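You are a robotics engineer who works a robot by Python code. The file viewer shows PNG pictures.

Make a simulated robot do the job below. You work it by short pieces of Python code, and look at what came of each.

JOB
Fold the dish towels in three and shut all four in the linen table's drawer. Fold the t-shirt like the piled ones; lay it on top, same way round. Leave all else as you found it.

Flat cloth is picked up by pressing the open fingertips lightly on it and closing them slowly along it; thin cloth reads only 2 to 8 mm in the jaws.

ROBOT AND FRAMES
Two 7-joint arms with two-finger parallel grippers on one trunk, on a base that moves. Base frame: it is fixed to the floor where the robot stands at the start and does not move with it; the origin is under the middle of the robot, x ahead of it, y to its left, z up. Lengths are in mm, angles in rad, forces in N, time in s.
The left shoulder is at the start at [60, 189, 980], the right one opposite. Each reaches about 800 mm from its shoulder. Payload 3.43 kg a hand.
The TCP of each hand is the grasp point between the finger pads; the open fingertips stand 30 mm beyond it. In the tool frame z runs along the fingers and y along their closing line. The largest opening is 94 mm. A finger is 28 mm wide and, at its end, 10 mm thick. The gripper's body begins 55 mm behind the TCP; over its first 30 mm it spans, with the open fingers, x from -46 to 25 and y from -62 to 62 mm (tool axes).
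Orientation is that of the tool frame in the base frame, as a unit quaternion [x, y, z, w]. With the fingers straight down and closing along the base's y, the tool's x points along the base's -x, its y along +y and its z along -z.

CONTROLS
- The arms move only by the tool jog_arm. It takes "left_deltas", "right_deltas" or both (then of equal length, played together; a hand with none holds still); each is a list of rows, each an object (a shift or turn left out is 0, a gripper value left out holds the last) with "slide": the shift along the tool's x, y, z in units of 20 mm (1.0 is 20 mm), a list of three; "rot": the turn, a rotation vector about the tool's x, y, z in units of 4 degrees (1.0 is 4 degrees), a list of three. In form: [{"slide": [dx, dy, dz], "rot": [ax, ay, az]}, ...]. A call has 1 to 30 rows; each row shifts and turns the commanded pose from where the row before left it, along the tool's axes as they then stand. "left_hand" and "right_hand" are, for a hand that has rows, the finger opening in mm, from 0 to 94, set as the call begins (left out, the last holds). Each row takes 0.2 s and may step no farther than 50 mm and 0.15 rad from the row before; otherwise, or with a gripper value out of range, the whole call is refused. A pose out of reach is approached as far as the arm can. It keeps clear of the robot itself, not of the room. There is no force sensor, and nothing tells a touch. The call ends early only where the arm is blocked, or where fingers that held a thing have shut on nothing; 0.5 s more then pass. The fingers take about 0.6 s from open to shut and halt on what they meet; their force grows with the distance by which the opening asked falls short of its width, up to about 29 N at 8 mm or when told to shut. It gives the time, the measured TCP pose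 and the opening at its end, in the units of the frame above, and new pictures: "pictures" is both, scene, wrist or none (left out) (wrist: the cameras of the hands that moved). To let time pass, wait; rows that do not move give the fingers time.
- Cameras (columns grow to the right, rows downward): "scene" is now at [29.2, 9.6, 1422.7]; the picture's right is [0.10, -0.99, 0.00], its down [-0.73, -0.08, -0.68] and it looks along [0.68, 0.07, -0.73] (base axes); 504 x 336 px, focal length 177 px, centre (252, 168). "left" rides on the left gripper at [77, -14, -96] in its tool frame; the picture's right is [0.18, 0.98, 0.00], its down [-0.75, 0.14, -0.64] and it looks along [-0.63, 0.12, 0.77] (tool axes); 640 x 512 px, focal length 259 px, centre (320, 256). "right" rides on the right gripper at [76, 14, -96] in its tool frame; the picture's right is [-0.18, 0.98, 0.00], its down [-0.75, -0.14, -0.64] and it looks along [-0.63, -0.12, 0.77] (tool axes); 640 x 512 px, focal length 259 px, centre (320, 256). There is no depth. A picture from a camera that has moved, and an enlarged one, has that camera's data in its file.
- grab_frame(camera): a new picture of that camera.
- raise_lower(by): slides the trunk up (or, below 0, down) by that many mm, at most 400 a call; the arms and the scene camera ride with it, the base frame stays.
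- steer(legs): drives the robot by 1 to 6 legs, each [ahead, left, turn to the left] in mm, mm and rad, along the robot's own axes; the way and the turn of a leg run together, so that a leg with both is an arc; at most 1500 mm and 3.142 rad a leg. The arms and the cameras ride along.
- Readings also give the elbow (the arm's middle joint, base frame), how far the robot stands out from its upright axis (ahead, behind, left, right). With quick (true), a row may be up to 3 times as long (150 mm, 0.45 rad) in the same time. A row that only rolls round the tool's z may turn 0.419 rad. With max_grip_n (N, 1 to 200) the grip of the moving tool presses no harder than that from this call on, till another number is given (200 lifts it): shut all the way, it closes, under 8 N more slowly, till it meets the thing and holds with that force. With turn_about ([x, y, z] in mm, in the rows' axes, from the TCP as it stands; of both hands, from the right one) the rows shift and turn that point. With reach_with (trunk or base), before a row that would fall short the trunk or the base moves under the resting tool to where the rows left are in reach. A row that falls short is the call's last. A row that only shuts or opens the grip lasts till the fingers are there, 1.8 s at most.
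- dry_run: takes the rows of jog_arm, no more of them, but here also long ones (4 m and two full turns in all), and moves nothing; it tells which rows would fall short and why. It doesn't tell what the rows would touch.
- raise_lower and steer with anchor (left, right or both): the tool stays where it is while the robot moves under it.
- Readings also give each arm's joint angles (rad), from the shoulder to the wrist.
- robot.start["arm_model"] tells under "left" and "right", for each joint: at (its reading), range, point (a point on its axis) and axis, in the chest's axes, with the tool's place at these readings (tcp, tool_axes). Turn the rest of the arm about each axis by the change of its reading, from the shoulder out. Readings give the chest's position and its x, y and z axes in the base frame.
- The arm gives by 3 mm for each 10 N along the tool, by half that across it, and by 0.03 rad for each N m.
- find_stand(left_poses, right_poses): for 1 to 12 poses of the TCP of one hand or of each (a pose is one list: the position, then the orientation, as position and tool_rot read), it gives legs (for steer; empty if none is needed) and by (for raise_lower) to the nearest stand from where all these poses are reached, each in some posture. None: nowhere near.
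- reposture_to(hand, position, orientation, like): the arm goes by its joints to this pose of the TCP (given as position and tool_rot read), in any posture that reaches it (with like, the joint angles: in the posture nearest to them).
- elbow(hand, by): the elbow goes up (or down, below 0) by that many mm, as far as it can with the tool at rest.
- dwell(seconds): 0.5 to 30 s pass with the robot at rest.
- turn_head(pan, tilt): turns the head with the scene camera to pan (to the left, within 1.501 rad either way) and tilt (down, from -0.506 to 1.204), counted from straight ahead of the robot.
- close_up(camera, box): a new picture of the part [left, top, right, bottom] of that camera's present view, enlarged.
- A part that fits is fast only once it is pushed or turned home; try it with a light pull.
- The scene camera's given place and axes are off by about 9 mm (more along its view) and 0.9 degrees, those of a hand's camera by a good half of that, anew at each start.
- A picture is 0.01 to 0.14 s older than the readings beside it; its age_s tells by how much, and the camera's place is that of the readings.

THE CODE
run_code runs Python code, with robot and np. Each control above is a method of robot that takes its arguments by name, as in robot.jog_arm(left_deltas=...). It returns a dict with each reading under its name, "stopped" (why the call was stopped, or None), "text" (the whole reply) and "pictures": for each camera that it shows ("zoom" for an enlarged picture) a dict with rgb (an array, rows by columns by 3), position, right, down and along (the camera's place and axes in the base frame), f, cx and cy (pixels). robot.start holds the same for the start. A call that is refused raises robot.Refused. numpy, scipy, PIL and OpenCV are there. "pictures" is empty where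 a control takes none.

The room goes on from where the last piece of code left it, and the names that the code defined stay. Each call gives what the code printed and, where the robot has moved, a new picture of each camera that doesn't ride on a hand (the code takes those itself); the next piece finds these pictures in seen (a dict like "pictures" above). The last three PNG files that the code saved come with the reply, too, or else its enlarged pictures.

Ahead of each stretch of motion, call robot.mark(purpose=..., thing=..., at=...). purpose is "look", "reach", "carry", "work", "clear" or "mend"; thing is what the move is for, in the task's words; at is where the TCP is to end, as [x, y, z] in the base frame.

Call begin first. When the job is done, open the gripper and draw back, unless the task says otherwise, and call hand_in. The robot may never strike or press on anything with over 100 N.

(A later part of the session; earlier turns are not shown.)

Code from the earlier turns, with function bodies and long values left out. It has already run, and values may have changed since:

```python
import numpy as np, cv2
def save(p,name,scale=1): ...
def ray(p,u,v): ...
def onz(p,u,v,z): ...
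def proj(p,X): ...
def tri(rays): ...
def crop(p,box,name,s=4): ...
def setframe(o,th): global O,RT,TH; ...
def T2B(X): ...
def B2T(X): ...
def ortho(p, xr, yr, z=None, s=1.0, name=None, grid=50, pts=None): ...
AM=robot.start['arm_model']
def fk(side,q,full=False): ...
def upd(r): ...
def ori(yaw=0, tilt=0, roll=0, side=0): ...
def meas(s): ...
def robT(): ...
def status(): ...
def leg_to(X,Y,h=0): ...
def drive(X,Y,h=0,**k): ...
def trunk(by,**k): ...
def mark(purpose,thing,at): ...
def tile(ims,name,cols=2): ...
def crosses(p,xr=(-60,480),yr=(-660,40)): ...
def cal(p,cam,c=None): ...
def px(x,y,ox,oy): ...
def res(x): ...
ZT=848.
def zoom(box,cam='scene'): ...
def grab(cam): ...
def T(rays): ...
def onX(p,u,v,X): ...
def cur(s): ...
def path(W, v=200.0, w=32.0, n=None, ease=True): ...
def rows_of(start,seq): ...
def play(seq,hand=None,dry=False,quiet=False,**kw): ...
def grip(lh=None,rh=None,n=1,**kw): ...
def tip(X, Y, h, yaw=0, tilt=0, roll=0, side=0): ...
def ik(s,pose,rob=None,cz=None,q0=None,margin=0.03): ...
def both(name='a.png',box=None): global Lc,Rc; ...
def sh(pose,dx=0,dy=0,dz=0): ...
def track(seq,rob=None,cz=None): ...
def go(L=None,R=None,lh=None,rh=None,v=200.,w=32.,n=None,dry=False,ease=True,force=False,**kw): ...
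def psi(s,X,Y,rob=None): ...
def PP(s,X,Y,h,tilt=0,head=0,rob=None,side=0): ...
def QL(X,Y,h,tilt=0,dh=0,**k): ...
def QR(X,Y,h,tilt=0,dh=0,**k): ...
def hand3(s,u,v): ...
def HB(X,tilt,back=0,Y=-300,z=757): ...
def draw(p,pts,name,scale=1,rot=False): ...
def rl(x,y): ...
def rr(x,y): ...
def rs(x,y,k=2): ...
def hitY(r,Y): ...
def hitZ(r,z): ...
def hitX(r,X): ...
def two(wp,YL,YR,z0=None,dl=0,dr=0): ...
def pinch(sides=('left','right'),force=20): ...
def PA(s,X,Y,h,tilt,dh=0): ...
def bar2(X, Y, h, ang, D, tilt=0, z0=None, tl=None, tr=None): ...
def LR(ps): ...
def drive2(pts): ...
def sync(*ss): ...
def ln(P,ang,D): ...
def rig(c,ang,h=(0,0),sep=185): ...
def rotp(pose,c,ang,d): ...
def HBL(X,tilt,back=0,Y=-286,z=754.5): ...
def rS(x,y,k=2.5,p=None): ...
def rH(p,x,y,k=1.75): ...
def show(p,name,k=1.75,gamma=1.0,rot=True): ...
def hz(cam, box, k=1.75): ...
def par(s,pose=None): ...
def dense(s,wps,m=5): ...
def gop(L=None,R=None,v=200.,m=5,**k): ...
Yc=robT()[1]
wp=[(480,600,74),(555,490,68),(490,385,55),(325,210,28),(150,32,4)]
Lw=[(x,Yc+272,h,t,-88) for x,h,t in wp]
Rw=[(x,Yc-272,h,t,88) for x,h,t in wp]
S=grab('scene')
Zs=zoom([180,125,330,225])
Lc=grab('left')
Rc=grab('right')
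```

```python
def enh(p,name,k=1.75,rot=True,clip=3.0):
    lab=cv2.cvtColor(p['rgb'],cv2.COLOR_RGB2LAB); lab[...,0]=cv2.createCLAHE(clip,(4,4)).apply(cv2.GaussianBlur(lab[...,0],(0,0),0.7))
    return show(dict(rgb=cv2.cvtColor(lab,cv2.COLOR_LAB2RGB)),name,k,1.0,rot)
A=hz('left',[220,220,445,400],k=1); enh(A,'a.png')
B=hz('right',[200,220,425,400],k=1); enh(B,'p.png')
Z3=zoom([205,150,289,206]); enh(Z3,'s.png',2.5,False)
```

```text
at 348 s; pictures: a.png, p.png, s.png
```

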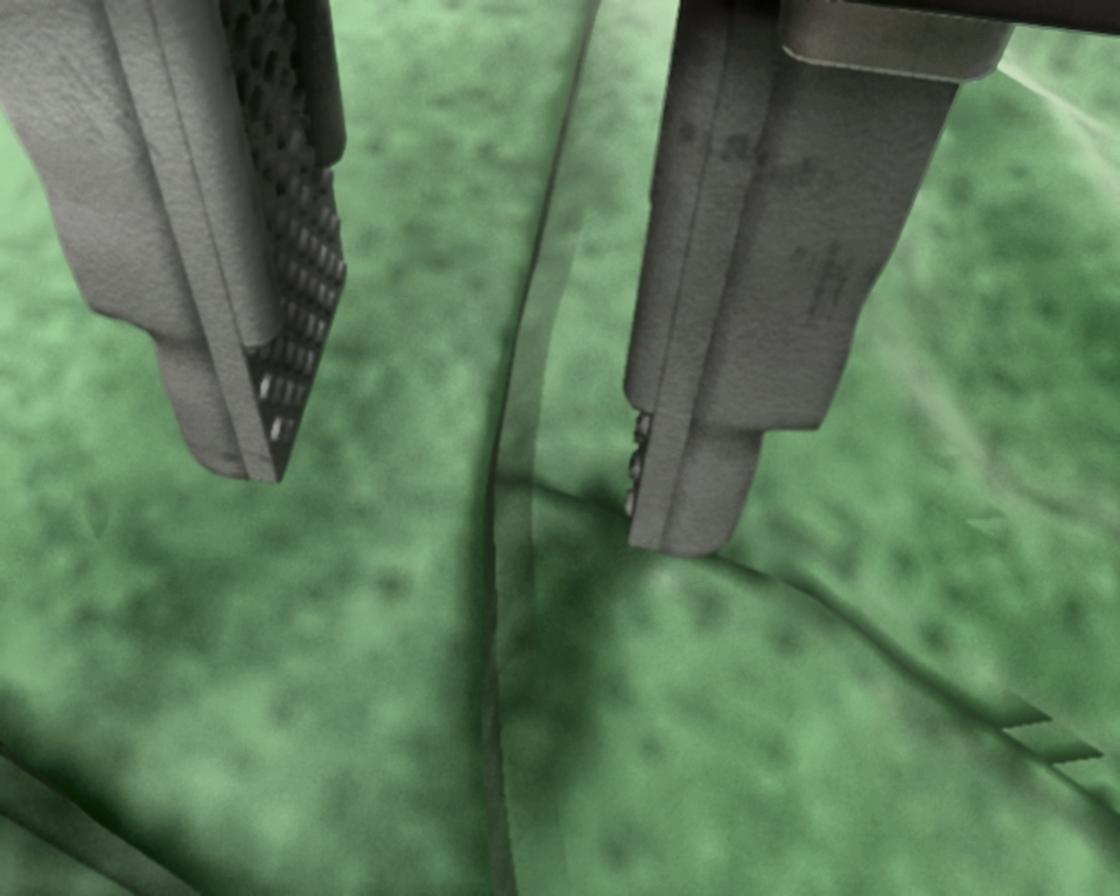

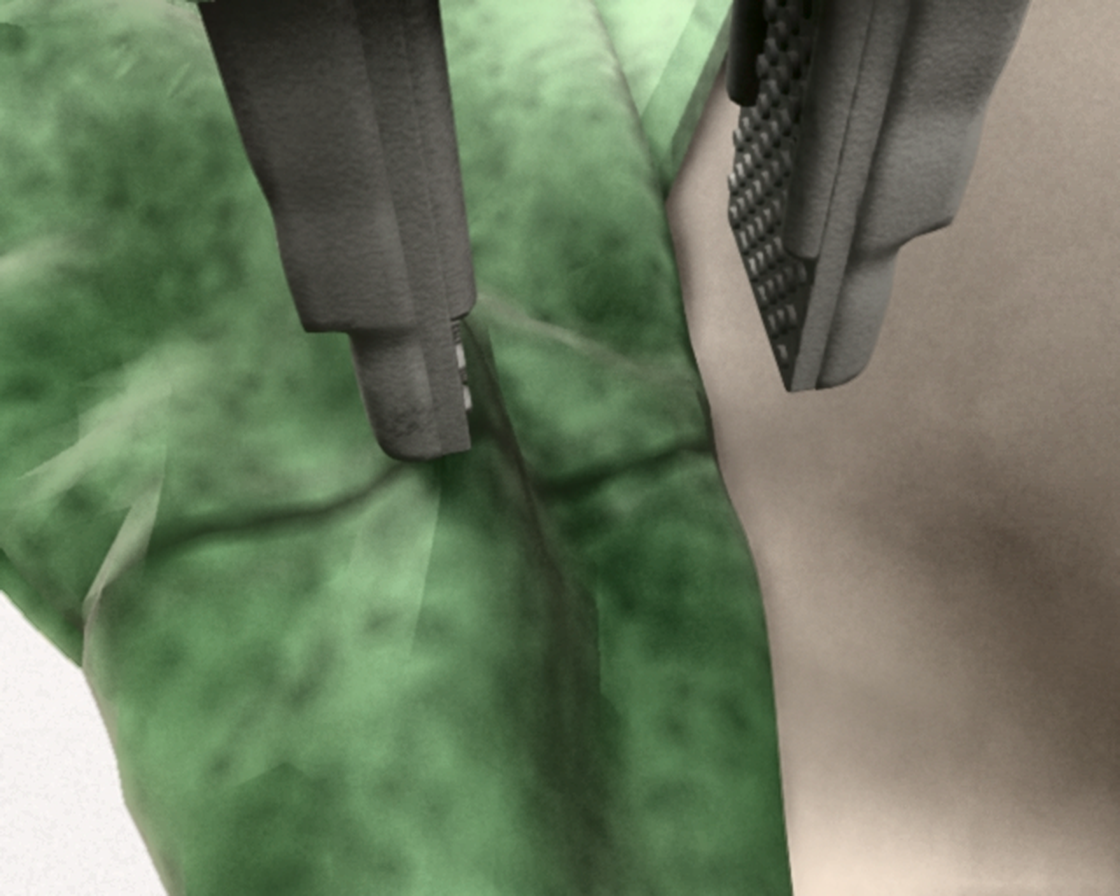

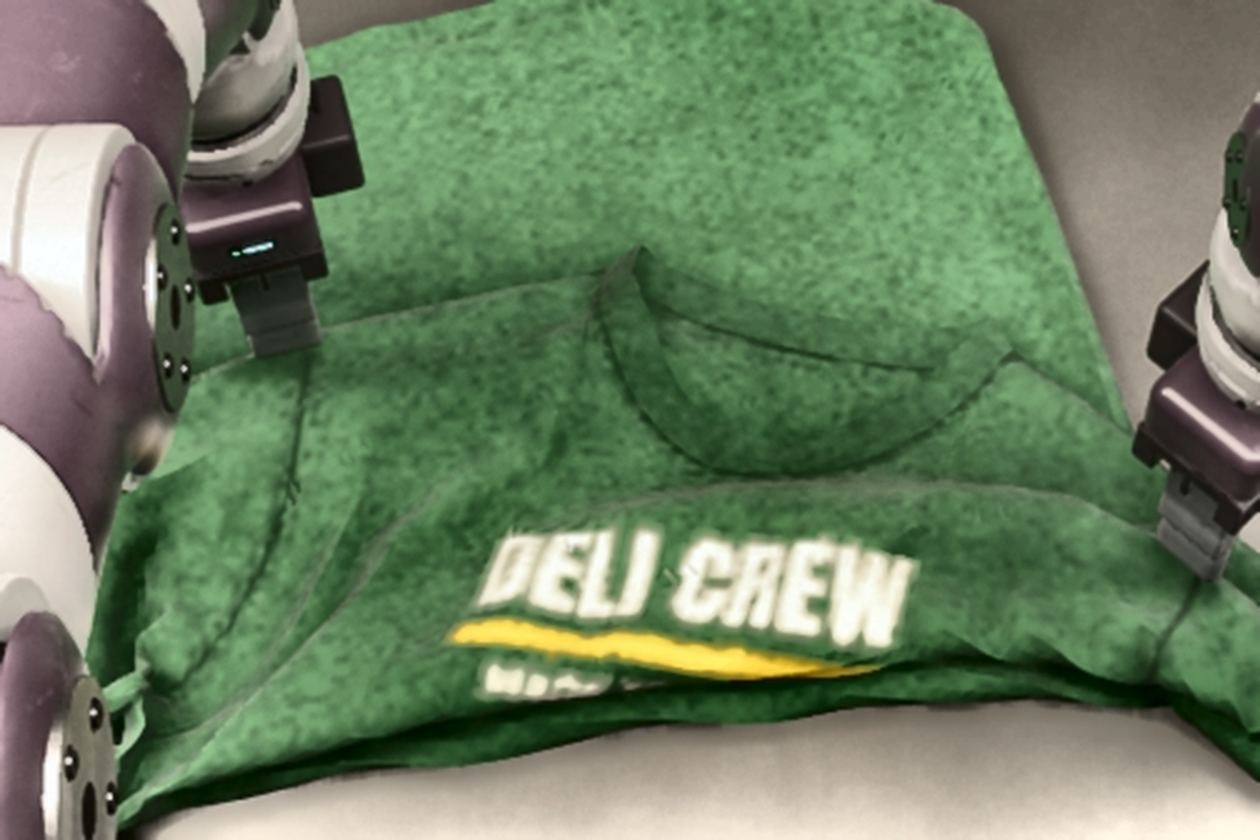

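```python
print('mark',T([rS(293,491,p=Z3),rH(A,1045,735)]))
for z in (852,856,860): print(z,'L sh',hitZ(rH(A,495,482),z),'L seam',hitZ(rH(A,630,518),z),'scene seam',hitZ(rS(306,352,p=Z3),z),'R sh',hitZ(rH(B,712,447),z),'R valley',hitZ(rH(B,538,492),z))
print('R body edge/flap cross',T([rS(1132,430,p=Z3),rH(B,668,205)]))
print('R armpit',T([rS(1152,682,p=Z3),rH(B,100,610)]))
print('neck tip',hitZ(rS(641,248,p=Z3),856))
```

```text
mark (array([ 288.647, -458.146,  864.132]), array([0.8, 0.8]))
852 L sh [ 364.192 -465.277  852.   ] L seam [ 344.59  -468.641  852.   ] scene seam [ 360.99  -454.447  852.   ] R sh [ 271.876 -843.01   852.   ] R valley [ 251.134 -825.356  852.   ]
856 L sh [ 363.166 -463.428  856.   ] L seam [ 344.03  -466.712  856.   ] scene seam [ 358.681 -455.219  856.   ] R sh [ 269.887 -843.882  856.   ] R valley [ 249.616 -826.629  856.   ]
860 L sh [ 362.14  -461.579  860.   ] L seam [ 343.469 -464.783  860.   ] scene seam [ 356.371 -455.991  860.   ] R sh [ 267.898 -844.754  860.   ] R valley [ 248.097 -827.902  860.   ]
R body edge/flap cross (array([ 327.526, -806.392,  835.379]), array([6.5, 6.5]))
R armpit (array([ 199.58 , -800.851,  881.044]), array([0., 0.]))
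neck tip [ 412.235 -597.17   856.   ]
at 348 s; pictures: none, as the robot has not moved
```

```python
for p in [(487,560),(484,650),(486,740)]: print('L edge',hitZ(rH(A,*p),856).round(1))
for p in [(735,510),(757,575),(770,660)]: print('R edge',hitZ(rH(B,*p),853).round(1))
nL=np.array([np.cos(np.radians(18)),np.sin(np.radians(18))]); nR=np.array([np.cos(np.radians(-44)),np.sin(np.radians(-44))])
eL=np.array([360.5,-452]); eR=np.array([264,-854])
cL=eL-8*nL; cR=eR-6*nR
print(cL,cR)
gop(L=[(cL[0]-0.5,cL[1]-2,7,0,-72)],R=[(cR[0]-1,cR[1]-3,2,0,46)],lh=30,rh=30,v=55)
A=hz('left',[220,220,445,400],k=1); enh(A,'a.png')
B=hz('right',[200,220,425,400],k=1); enh(B,'p.png')
```

```text
L edge [ 358.9 -452.6  856. ]
L edge [ 353.8 -441.6  856. ]
L edge [ 348.5 -431.8  856. ]
R edge [ 264.4 -851.2  853. ]
R edge [ 257.6 -858.7  853. ]
R edge [ 248.2 -866.   853. ]
[ 352.892 -454.472] [ 259.684 -849.832]
dry 6 rows: left hand would fall short: row 2, 3, 4, 5, 6 (row 2: the arm is stretched; short by 7.0 mm and 0.0 rad; the last pose is in reach with the trunk moved by -50.0 mm; with reach_with the robot looks for a place from which the rows are in reach)
left j5 [0. 0. 0. 0. 0. 0.] 
   j6 [0.9 0.9 0.9 0.9 0.8 0.8] 
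   end [ 0.022  2.128 -0.216  0.343  0.     0.838 -1.284 15.456]
right j5 [-0. -0. -0. -0. -0. -0.] 
   j6 [0.3 0.3 0.3 0.3 0.3 0.3] 
   end [ 0.015  1.801 -0.166  1.186 -0.001  0.322 -0.812  0.   ]
Traceback (most recent call last):
  File "code147", line 7, in <module>
    gop(L=[(cL[0]-0.5,cL[1]-2,7,0,-72)],R=[(cR[0]-1,cR[1]-3,2,0,46)],lh=30,rh=30,v=55)
    ~~~^^^^^^^^^^^^^^^^^^^^^^^^^^^^^^^^^^^^^^^^^^^^^^^^^^^^^^^^^^^^^^^^^^^^^^^^^^^^^^^
  File "code134", line 16, in gop
    return go(**a,v=np.repeat(v,m) if np.ndim(v) else v,**k)
  File "code19", line 24, in go
    if not force: raise RuntimeError('not in reach; nothing moved')
                  ^^^^^^^^^^^^^^^^^^^^^^^^^^^^^^^^^^^^^^^^^^^^^^^^^
RuntimeError: not in reach; nothing moved
at 348 s; pictures: scene
```

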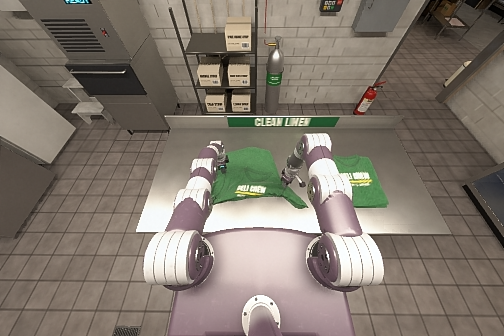

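```python
r=trunk(-115,anchor='both'); status()
gop(L=[(cL[0],cL[1]-1,7,0,-72)],R=[(cR[0]-1,cR[1]-2,2,0,46)],lh=30,rh=30,v=55)
A=hz('left',[220,220,445,400],k=1); enh(A,'a.png')
B=hz('right',[200,220,425,400],k=1); enh(B,'p.png')
```

```text
t 350.5 robot [-233.339 -659.591    0.005] chest z 1295.8
  left [ 356.977 -450.72   927.8  ] z-axis [ 0.032 -0.001 -1.   ] y-axis [0.961 0.277 0.03 ] w 35.6 q [0.035, 1.497, -0.208, 1.148, 0.002, 0.67, -1.33]
  right [ 257.275 -835.178  926.6  ] z-axis [ 0.003 -0.    -1.   ] y-axis [-0.705  0.709 -0.002] w 36.1 q [-0.026, 1.353, -0.305, 1.78, 0.002, 0.309, -0.754]
t=352.8 left at [ 353.667 -453.68   884.9  ] err [ 0.775  1.792 -0.1  ] rot err [ 0.1 -0.1 -0.2] w 29.6
t=352.8 right at [ 258.122 -851.62   878.7  ] err [-0.562  0.212  1.   ] rot err [ 0.3  0.2 -0. ] w 30.2
at 353 s; pictures: scene, a.png, p.png
```

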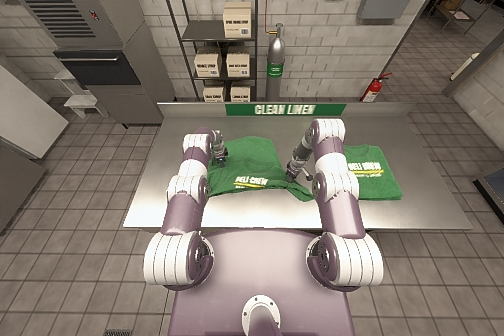

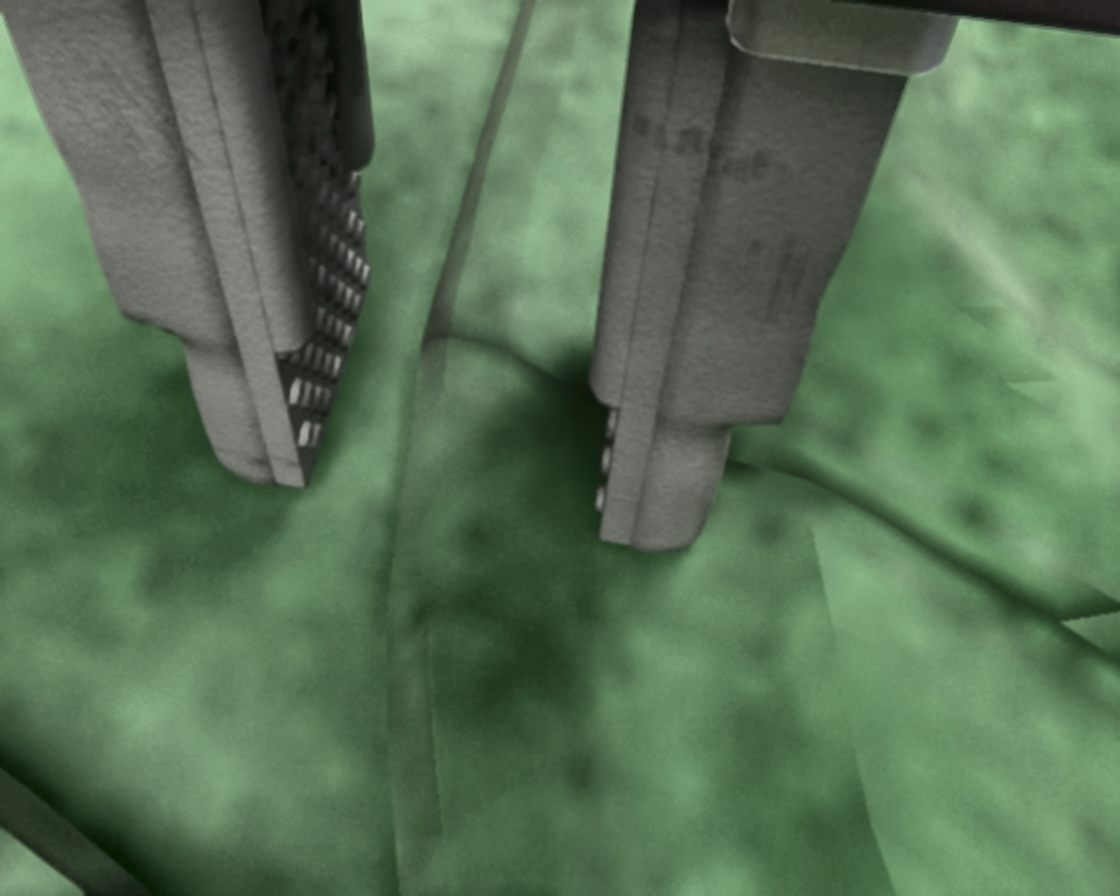

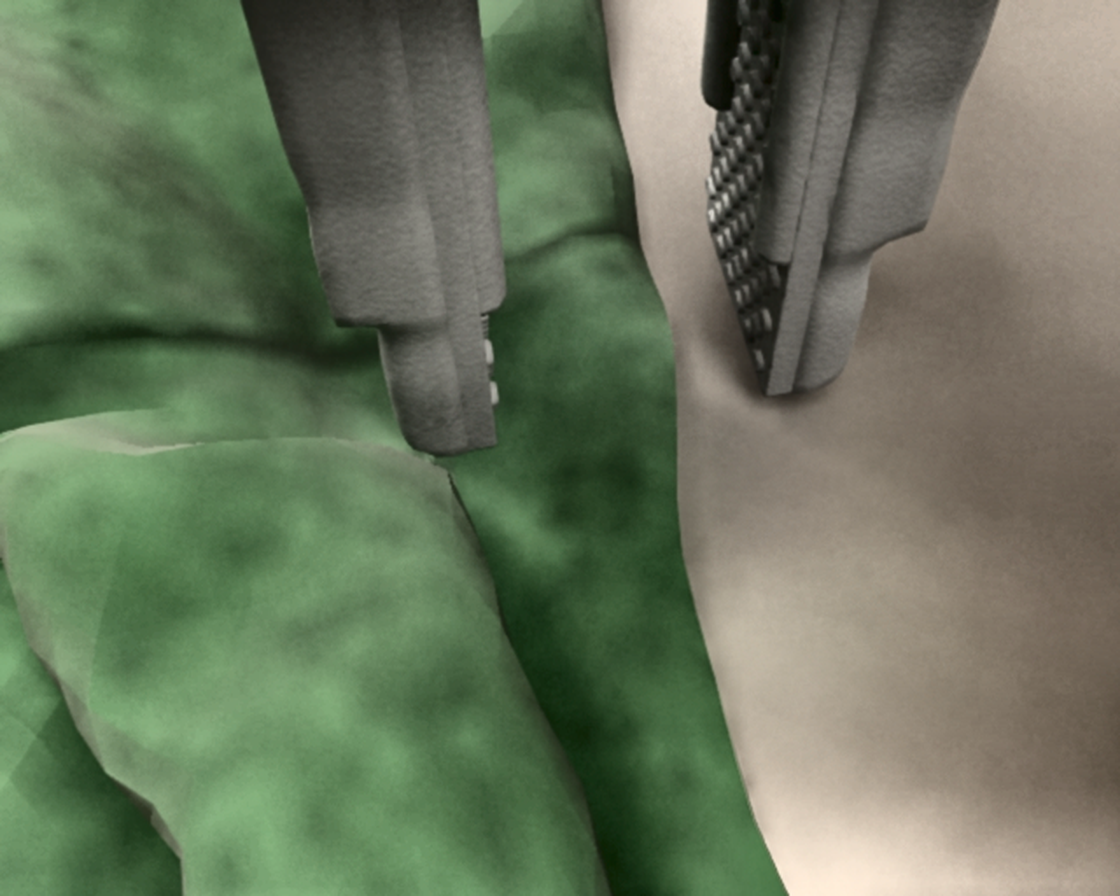

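```python
pL=cur('left');pR=cur('right'); N=9
seq={'left':[sh(pL,*(-nL*11*(i+1)/N),-1.5*min(1,(i+1)/2)) for i in range(N)],'right':[sh(pR,*(-nR*8*(i+1)/N),-0.7*min(1,(i+1)/2)) for i in range(N)]}
play(seq,{'left':0,'right':0},max_grip_n=7)
grip(lh=0,rh=0,max_grip_n=25)
A=hz('left',[220,220,445,400],k=1); enh(A,'a.png')
B=hz('right',[200,220,425,400],k=1); enh(B,'p.png')
```

```text
t=355.1 left at [ 343.759 -457.234  883.4  ] err [ 1.329  1.637 -0.1  ] rot err [ 0.   0.  -0.2] w 2.9
t=355.1 right at [ 254.319 -846.346  878.7  ] err [ 1.389 -0.071  1.7  ] rot err [0.1 0.2 0.2] w 2.3
t=355.4 left at [ 343.703 -457.151  883.7  ] err [1.273 1.72  0.2  ] rot err [-0.1  0.1 -0.2] w 2.6
t=355.4 right at [ 254.292 -846.484  878.7  ] err [ 1.362 -0.21   1.7  ] rot err [0.2 0.1 0.2] w 2.3
at 355 s; pictures: scene, a.png, p.png
```

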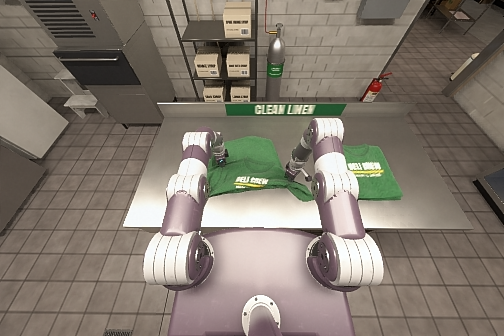

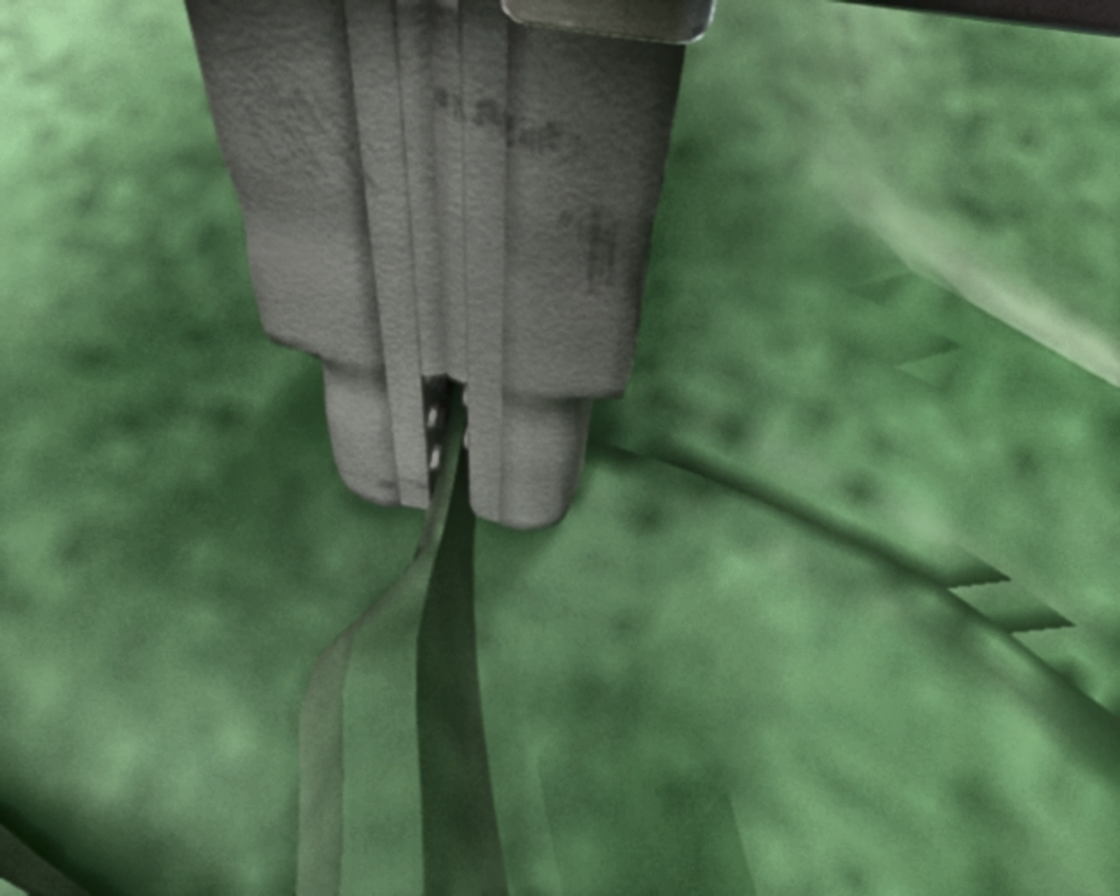

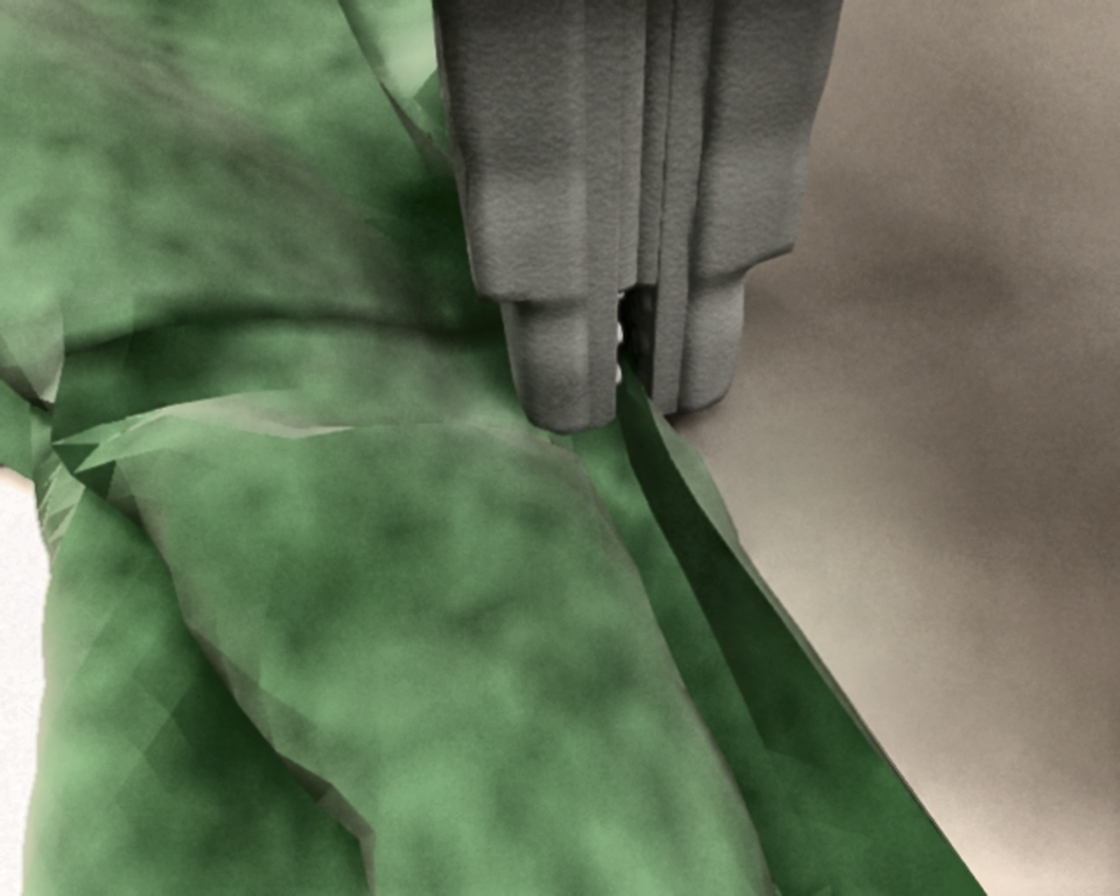

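```python
mark('work','t-shirt',[320,-457,1550])
Yc=robT()[1]; hw=202
Lw=[(335,-455,50,2,-75),(310,Yc+hw+3,220,16,-84),(325,Yc+hw,470,45,-90),(345,Yc+hw,690,72,-90)]
Rw=[(256,-848,50,2,54),(280,Yc-hw+3,220,16,78),(320,Yc-hw,470,45,90),(345,Yc-hw,690,72,90)]
gop(L=Lw,R=Rw,v=[90,190,220,200],w=45,max_grip_n=25)
S=grab('scene'); show(S,'s.png',k=2.4,rot=False,gamma=0.85)
Zs=zoom([150,10,354,160]); show(Zs,'p.png',k=2.5,rot=False,gamma=0.7)
both('a.png'); status()
```

```text
t=360.7 left at [ 314.741 -456.077 1546.6  ] err [-1.736  2.212 -0.95 ] rot err [-0.2 -0.1 -0.1] w 2.6
t=360.7 right at [ 317.387 -859.862 1544.5  ] err [ 0.909  0.993 -0.765] rot err [-0.   0.3  0.1] w 2.3
t 360.7 robot [-233.339 -659.591    0.005] chest z 1295.6
  left [ 314.741 -456.077 1546.6  ] z-axis [ 0.951  0.02  -0.307] y-axis [ 0.308 -0.014  0.951] w 2.6 q [0.033, 0.091, -0.274, 1.906, 0.105, 0.161, -1.698]
  right [ 317.387 -859.862 1544.5  ] z-axis [ 0.949 -0.022 -0.313] y-axis [-0.314 -0.019 -0.949] w 2.3 q [0.026, 0.195, -0.473, 1.991, -0.002, 0.175, -1.595]
at 362 s; pictures: scene, s.png, p.png, a.png
```

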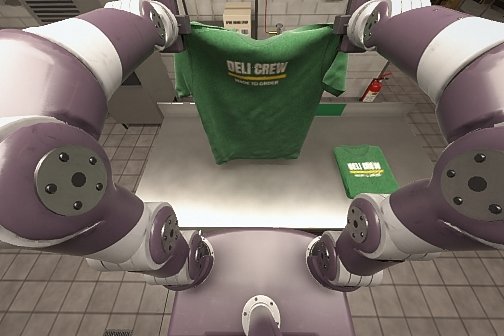

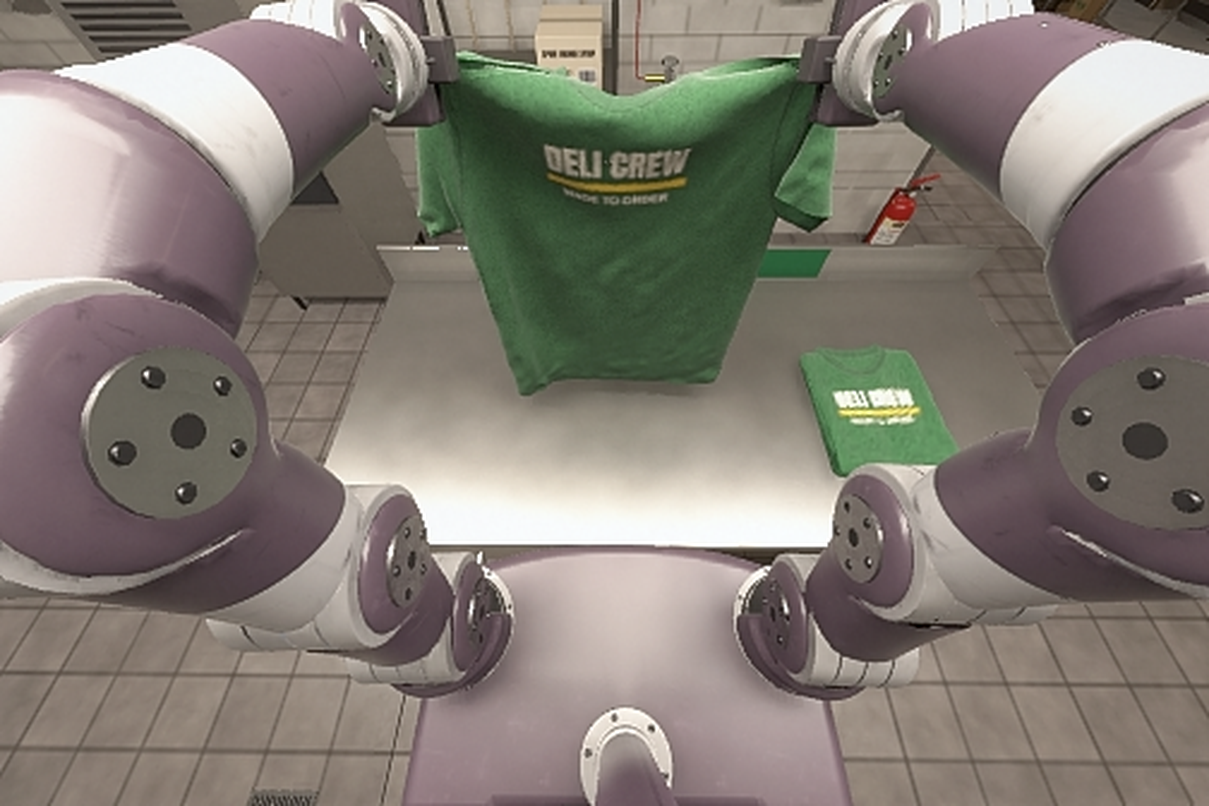

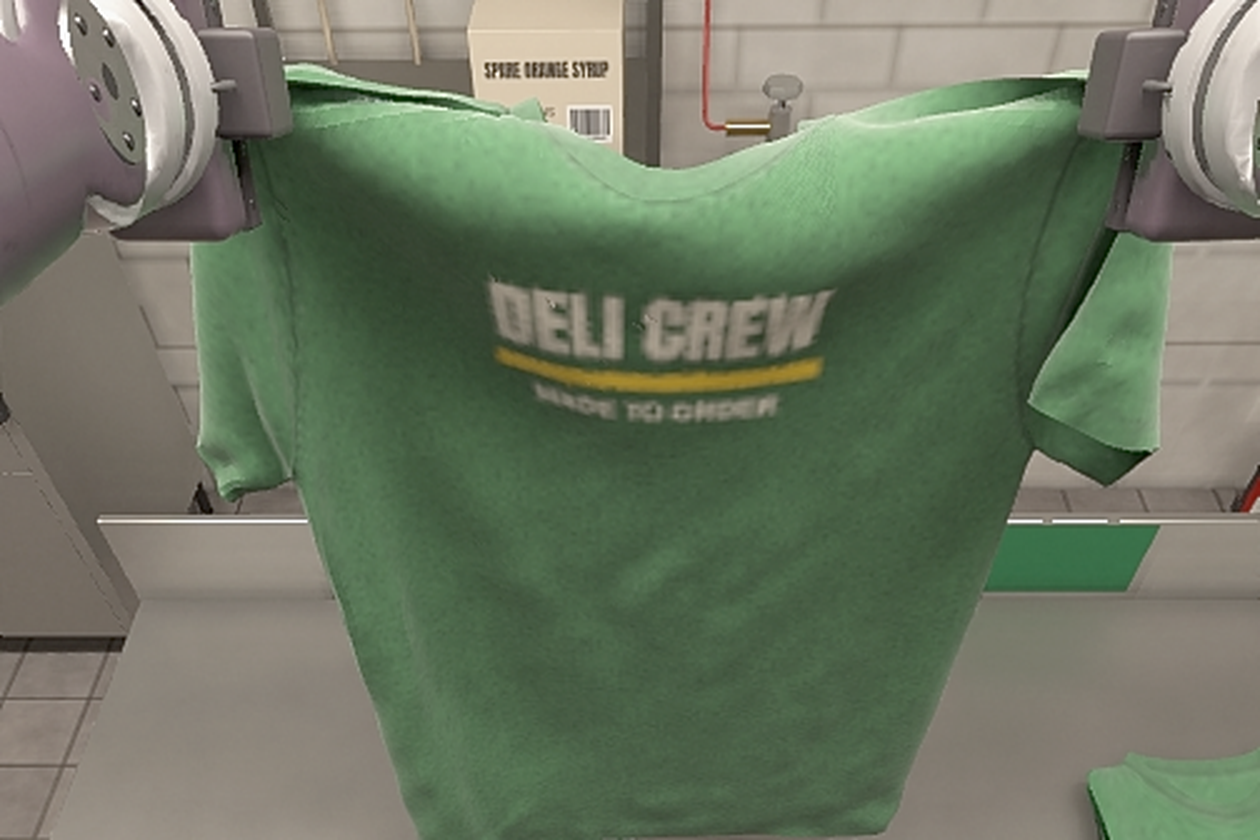

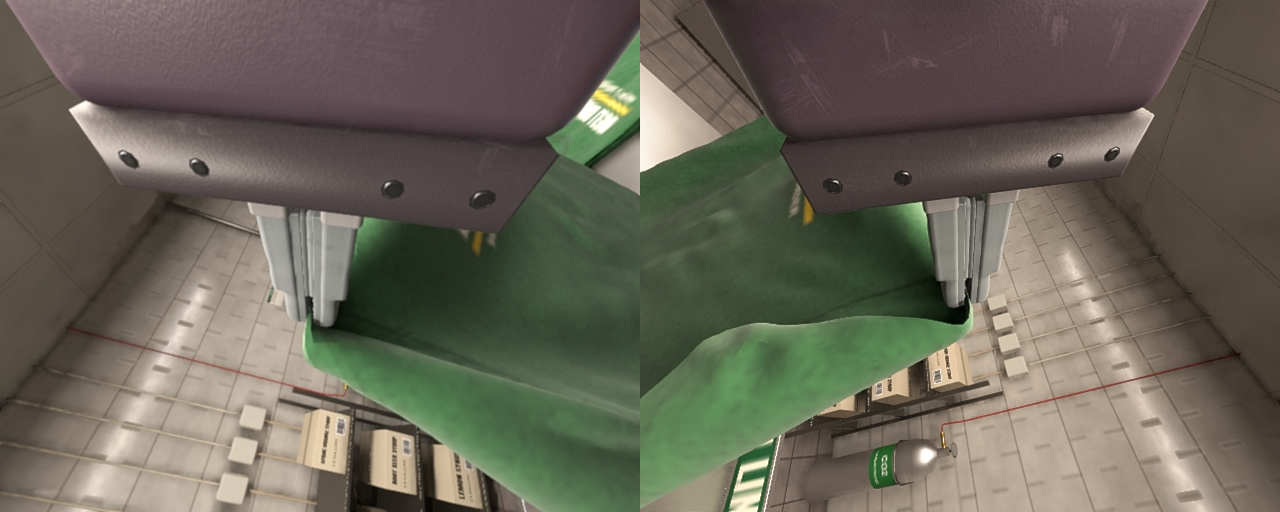

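```python
Z2=zoom([205,120,315,180]); enh(Z2,'p.png',2.5,False,2.0)
for p in [(525,395),(548,382),(620,381),(715,382),(468,228),(777,215)]: print(p,[hitX(ray(S,p[0]/2.4,p[1]/2.4),x).round() for x in (330,360)])
```

```text
(525, 395) [array([ 330., -441.,  890.]), array([ 360., -429.,  844.])]
(548, 382) [array([ 330., -502.,  944.]), array([ 360., -494.,  901.])]
(620, 381) [array([ 330., -662.,  949.]), array([ 360., -663.,  907.])]
(715, 382) [array([ 330., -873.,  947.]), array([ 360., -886.,  904.])]
(468, 228) [array([ 330., -434., 1336.]), array([ 360., -422., 1315.])]
(777, 215) [array([ 330., -874., 1356.]), array([ 360., -887., 1336.])]
at 363 s; pictures: p.png
```

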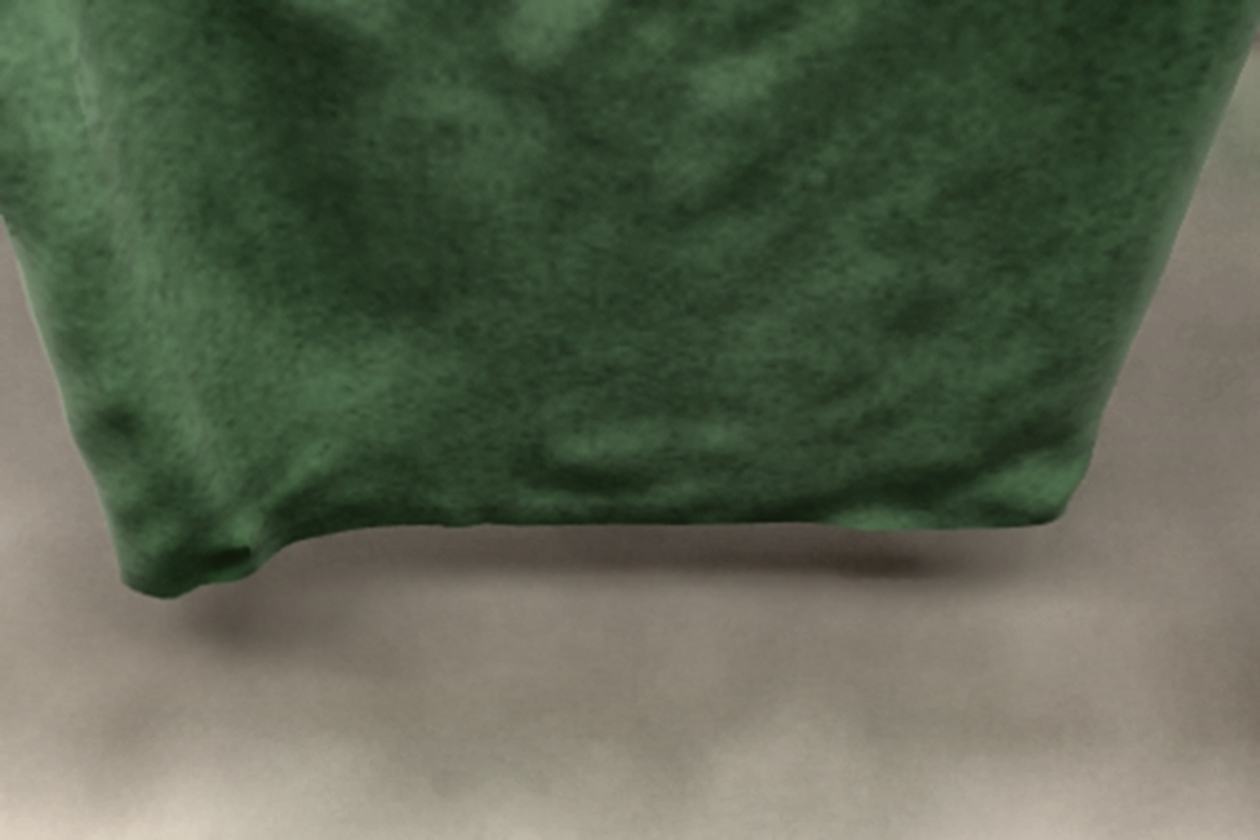

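```python
Xc=345; hw=204
def chk(s,wps,rob,cz,q0=None,pr=True):
    q=q0; worst=0
    for w in wps:
        q,e=ik(s,PP(s,*w,rob=rob),rob=rob,cz=cz,q0=q); worst=max(worst,e)
        if pr: print('  ',s,np.round(w),'psi',round(psi(s,w[0],w[1],rob)),q.round(2),round(e,1))
    return q
for hd,rx,cz in[(50,-150,1296)]:
    rob=(rx,0,np.radians(hd))
    st=[(420,660,72,60),(420,610,68,55),(270,460,50,35),(120,310,32,18),(430,310,50,30),(280,170,35,15),(110,30,15,0)]
    chk('right',[(Xc+hw,y,h,tr,180) for y,h,tr,tl in st],rob,cz)
    chk('left',[(Xc-hw,y,h,tl,0) for y,h,tr,tl in st],rob,cz)
print(AM['left']['point'] if 'point' in AM['left'] else AM['left'].keys())
```

```text
right [549 420 660  72 180] psi 44 [ 0.11  0.86 -0.37  0.99 -0.    0.41 -2.37] 0.0
   right [549 420 610  68 180] psi 44 [ 0.11  0.84 -0.34  1.11 -0.    0.35 -2.37] 0.0
   right [549 270 460  50 180] psi 34 [ 0.28  0.58 -0.15  1.63 -0.    0.21 -2.55] 0.0
   right [549 120 310  32 180] psi 21 [ 0.51  0.64 -0.04  1.78 -0.    0.2  -2.78] 0.0
   right [549 430 310  50 180] psi 44 [ 0.1   1.11 -0.14  1.16 -0.    0.14 -2.36] 0.0
   right [549 280 170  35 180] psi 35 [ 0.27  1.1  -0.    1.4  -0.02  0.04 -2.52] 0.0
   right [549 110  30  15 180] psi 20 [ 0.53  1.38  0.    1.22 -0.    0.27 -2.8 ] 0.0
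   left [141 420 660  60   0] psi 32 [-0.3   0.01 -0.29  1.91  0.    0.46 -0.57] 0.0
   left [141 420 610  55   0] psi 32 [-0.31  0.03 -0.25  1.98  0.    0.42 -0.57] 0.0
   left [141 270 460  35   0] psi 14 [-0.62  0.02 -0.1   2.2   0.    0.42 -0.25] 0.0
   left [141 120 310  18   0] psi -7 [-1.    0.32  0.04  2.15  0.    0.31  0.12] 0.0
   left [141 430 310  30   0] psi 33 [-0.29  0.43  0.06  2.03  0.01  0.1  -0.59] 0.0
   left [141 280 170  15   0] psi 16 [-0.6   0.72  0.09  2.06  0.1   0.01 -0.37] 0.0
   left [141 110  30   0   0] psi -8 [-1.02  1.19  0.07  1.67  0.01  0.21  0.14] 0.0
[[59.1, 188.4, -99.5], [59.0, 188.4, 0.5], [94.2, 197.8, 155.1], [194.7, 224.6, 279.9], [281.4, 247.8, 254.6], [422.1, 285.5, 142.4], [421.5, 285.4, 72.4]]
at 363 s; pictures: none, as the robot has not moved
```

```python
mark('carry','t-shirt',[141,-150,1510])
r=drive(-150,-575,np.radians(50)); status()
Y0=robT()[1]
print(par('left'),par('right'))
def bw(y,h,tl,tr,ang=90,X=None,hw_=None):
    X=Xc if X is None else X; w=hw if hw_ is None else hw_; n=np.array([-np.sin(np.radians(ang)),np.cos(np.radians(ang))])*w
    return (X+n[0],y+n[1],h,tl,ang-90),(X-n[0],y-n[1],h,tr,ang+90)
ws=[bw(Y0+435,685,66,72,70,290),bw(Y0+425,660,60,72),bw(Y0+405,615,55,68),bw(Y0+265,470,35,50),bw(Y0+125,330,20,34)]
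gop(**LR(ws),v=160,dry=True)
```

```text
t 366.3 robot [-151.172 -574.171    0.881] chest z 1295.8
  left [  46.457  -22.213 1546.2  ] z-axis [ 0.595  0.742 -0.308] y-axis [0.208 0.228 0.951] w 2.6 q [0.033, 0.093, -0.274, 1.902, 0.103, 0.161, -1.698]
  right [ 357.116 -279.758 1544.2  ] z-axis [ 0.627  0.713 -0.314] y-axis [-0.188 -0.253 -0.949] w 2.3 q [0.026, 0.195, -0.473, 1.993, -0.003, 0.173, -1.592]
[ 64.311   0.057 688.734  72.071 -39.652] [ 375.919 -258.361  688.789   71.711  140.146]
dry 24 rows: every row is in reach
left j5 [ 0.  0.  0.  0.  0.  0.  0.  0.  0.  0.  0.  0.  0.  0.  0.  0.  0. -0. -0. -0.  0. -0. -0.  0.] 
   j6 [0.2 0.2 0.3 0.3 0.4 0.4 0.4 0.4 0.4 0.5 0.4 0.4 0.5 0.5 0.5 0.5 0.5 0.4 0.4 0.4 0.4 0.4 0.3 0.3] 
   end [-0.988  0.295 -0.017  2.184  0.002  0.33   0.106  0.   ]
right j5 [ 0. -0. -0. -0. -0. -0. -0. -0. -0. -0. -0. -0. -0. -0. -0. -0. -0. -0. -0. -0. -0. -0. -0. -0.] 
   j6 [0.2 0.2 0.2 0.2 0.3 0.3 0.3 0.4 0.4 0.4 0.3 0.3 0.3 0.3 0.3 0.2 0.2 0.2 0.2 0.2 0.2 0.2 0.2 0.2] 
   end [ 0.514  0.668 -0.169  1.86  -0.003  0.19  -2.772  0.   ]
at 366 s; pictures: scene
```

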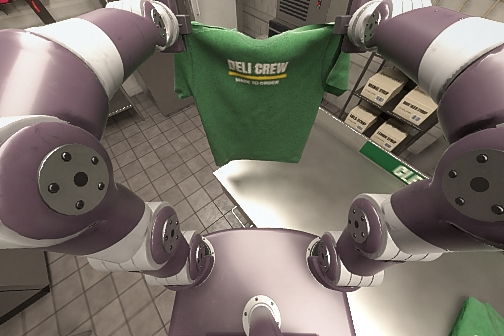

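```python
mark('work','t-shirt',[141,Y0+425,1500])
ws=[bw(Y0+437,688,66,72,70,290),bw(Y0+428,672,61,72),bw(Y0+422,635,57,70)]
gop(**LR(ws),v=[150,130,70])
S=grab('scene'); show(S,'s.png',k=2.4,rot=False,gamma=0.85)
Zs=zoom([200,100,350,200]); enh(Zs,'p.png',2.5,False,1.5)
```

```text
t=370.2 left at [ 119.939 -167.106 1507.9  ] err [ 0.149 -1.401  0.077] rot err [-0.1 -0.1  0.1] w 2.3
t=370.2 right at [ 528.069 -172.144 1500.3  ] err [-0.6   -0.444  1.207] rot err [ 0.2 -0.   0.2] w 2.3
at 371 s; pictures: scene, s.png, p.png
```

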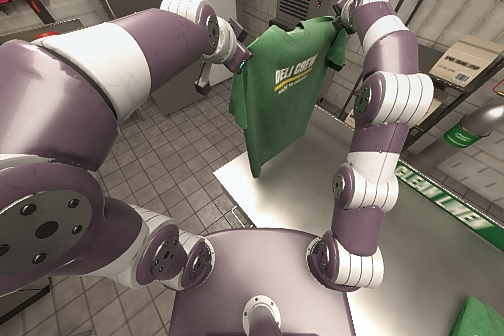

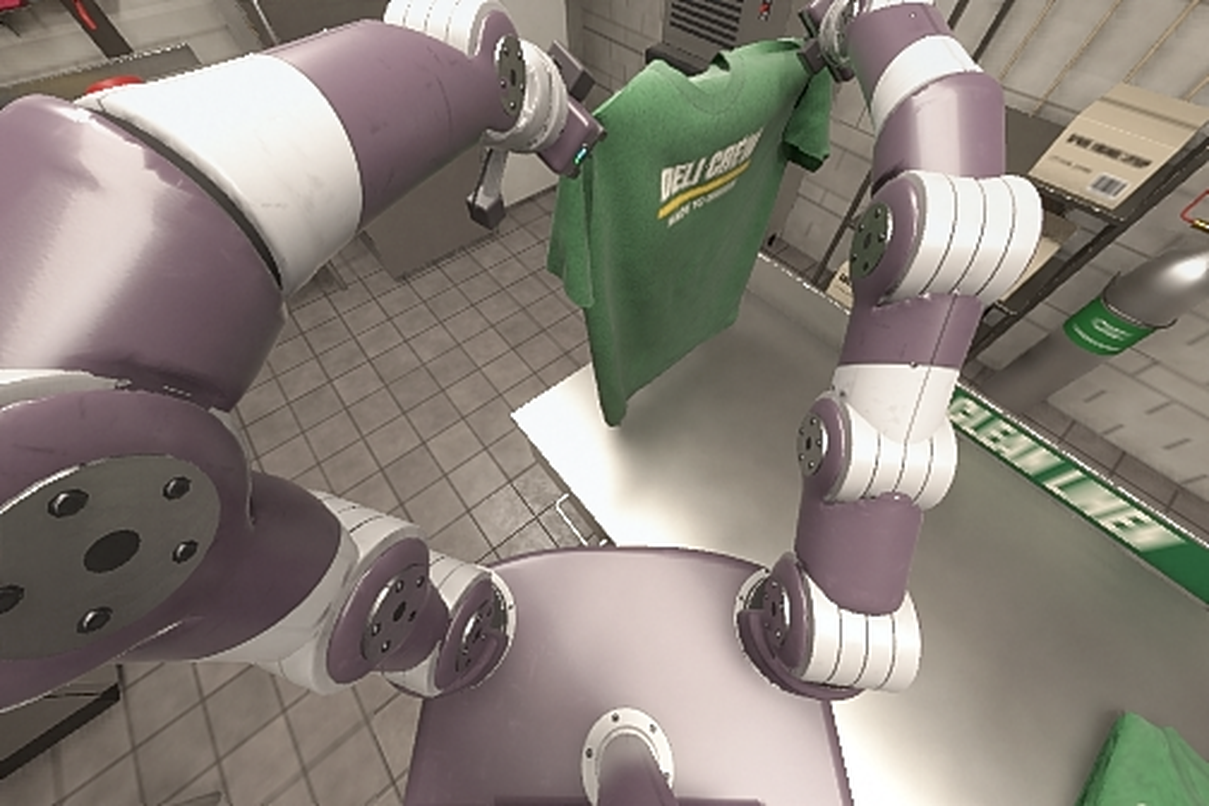

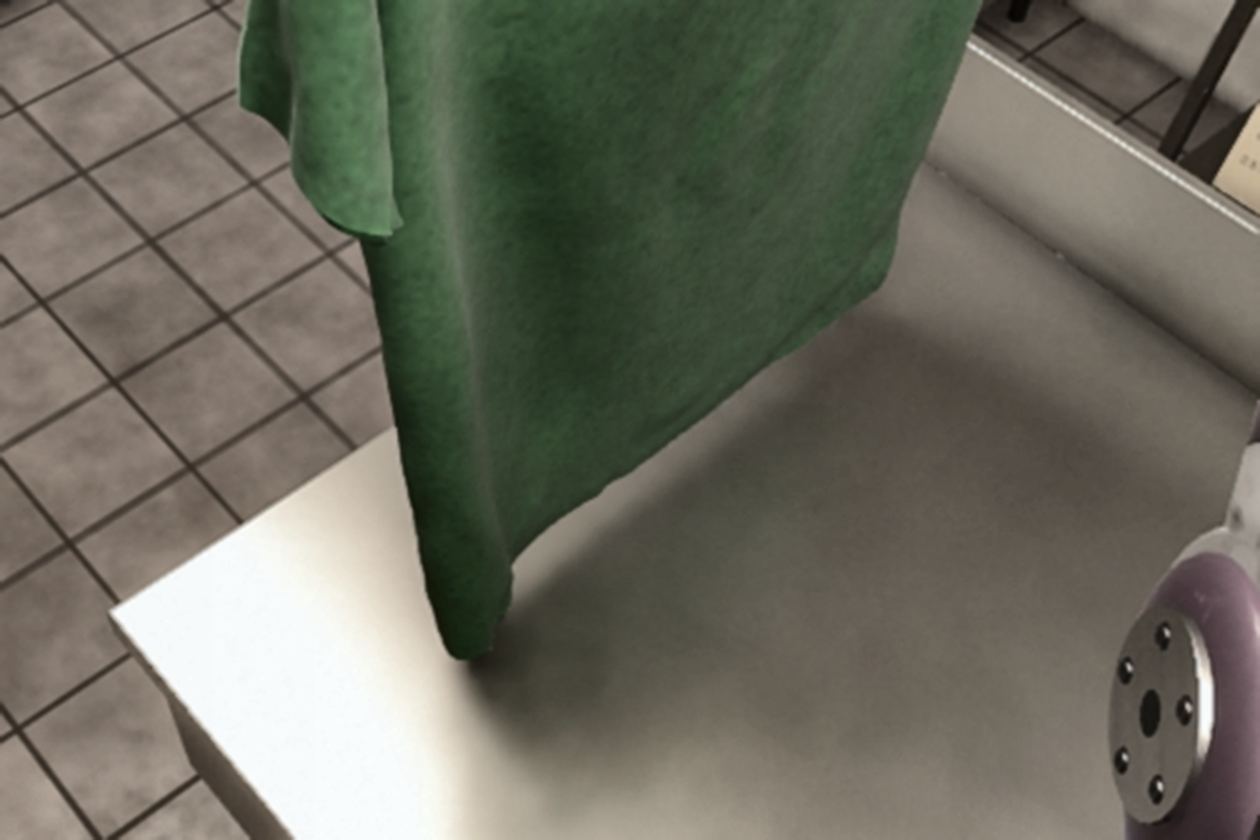

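```python
mark('work','t-shirt',[141,Y0+120,ZT+340])
ws=[bw(Y0+395,592,52,67),bw(Y0+260,455,35,50),bw(Y0+120,318,19,33)]
gop(**LR(ws),v=[110,160,160])
S=grab('scene'); show(S,'s.png',k=2.4,rot=False,gamma=0.85)
both('a.png')
```

```text
t=375.1 left at [ 131.807 -453.043 1197.5  ] err [ 0.506 -0.022 -0.745] rot err [0.  0.  0.1] w 2.3
t=375.1 right at [ 533.678 -459.533 1195.   ] err [-0.022  0.372  0.02 ] rot err [ 0.4 -0.1 -0.1] w 2.3
at 376 s; pictures: scene, s.png, a.png
```

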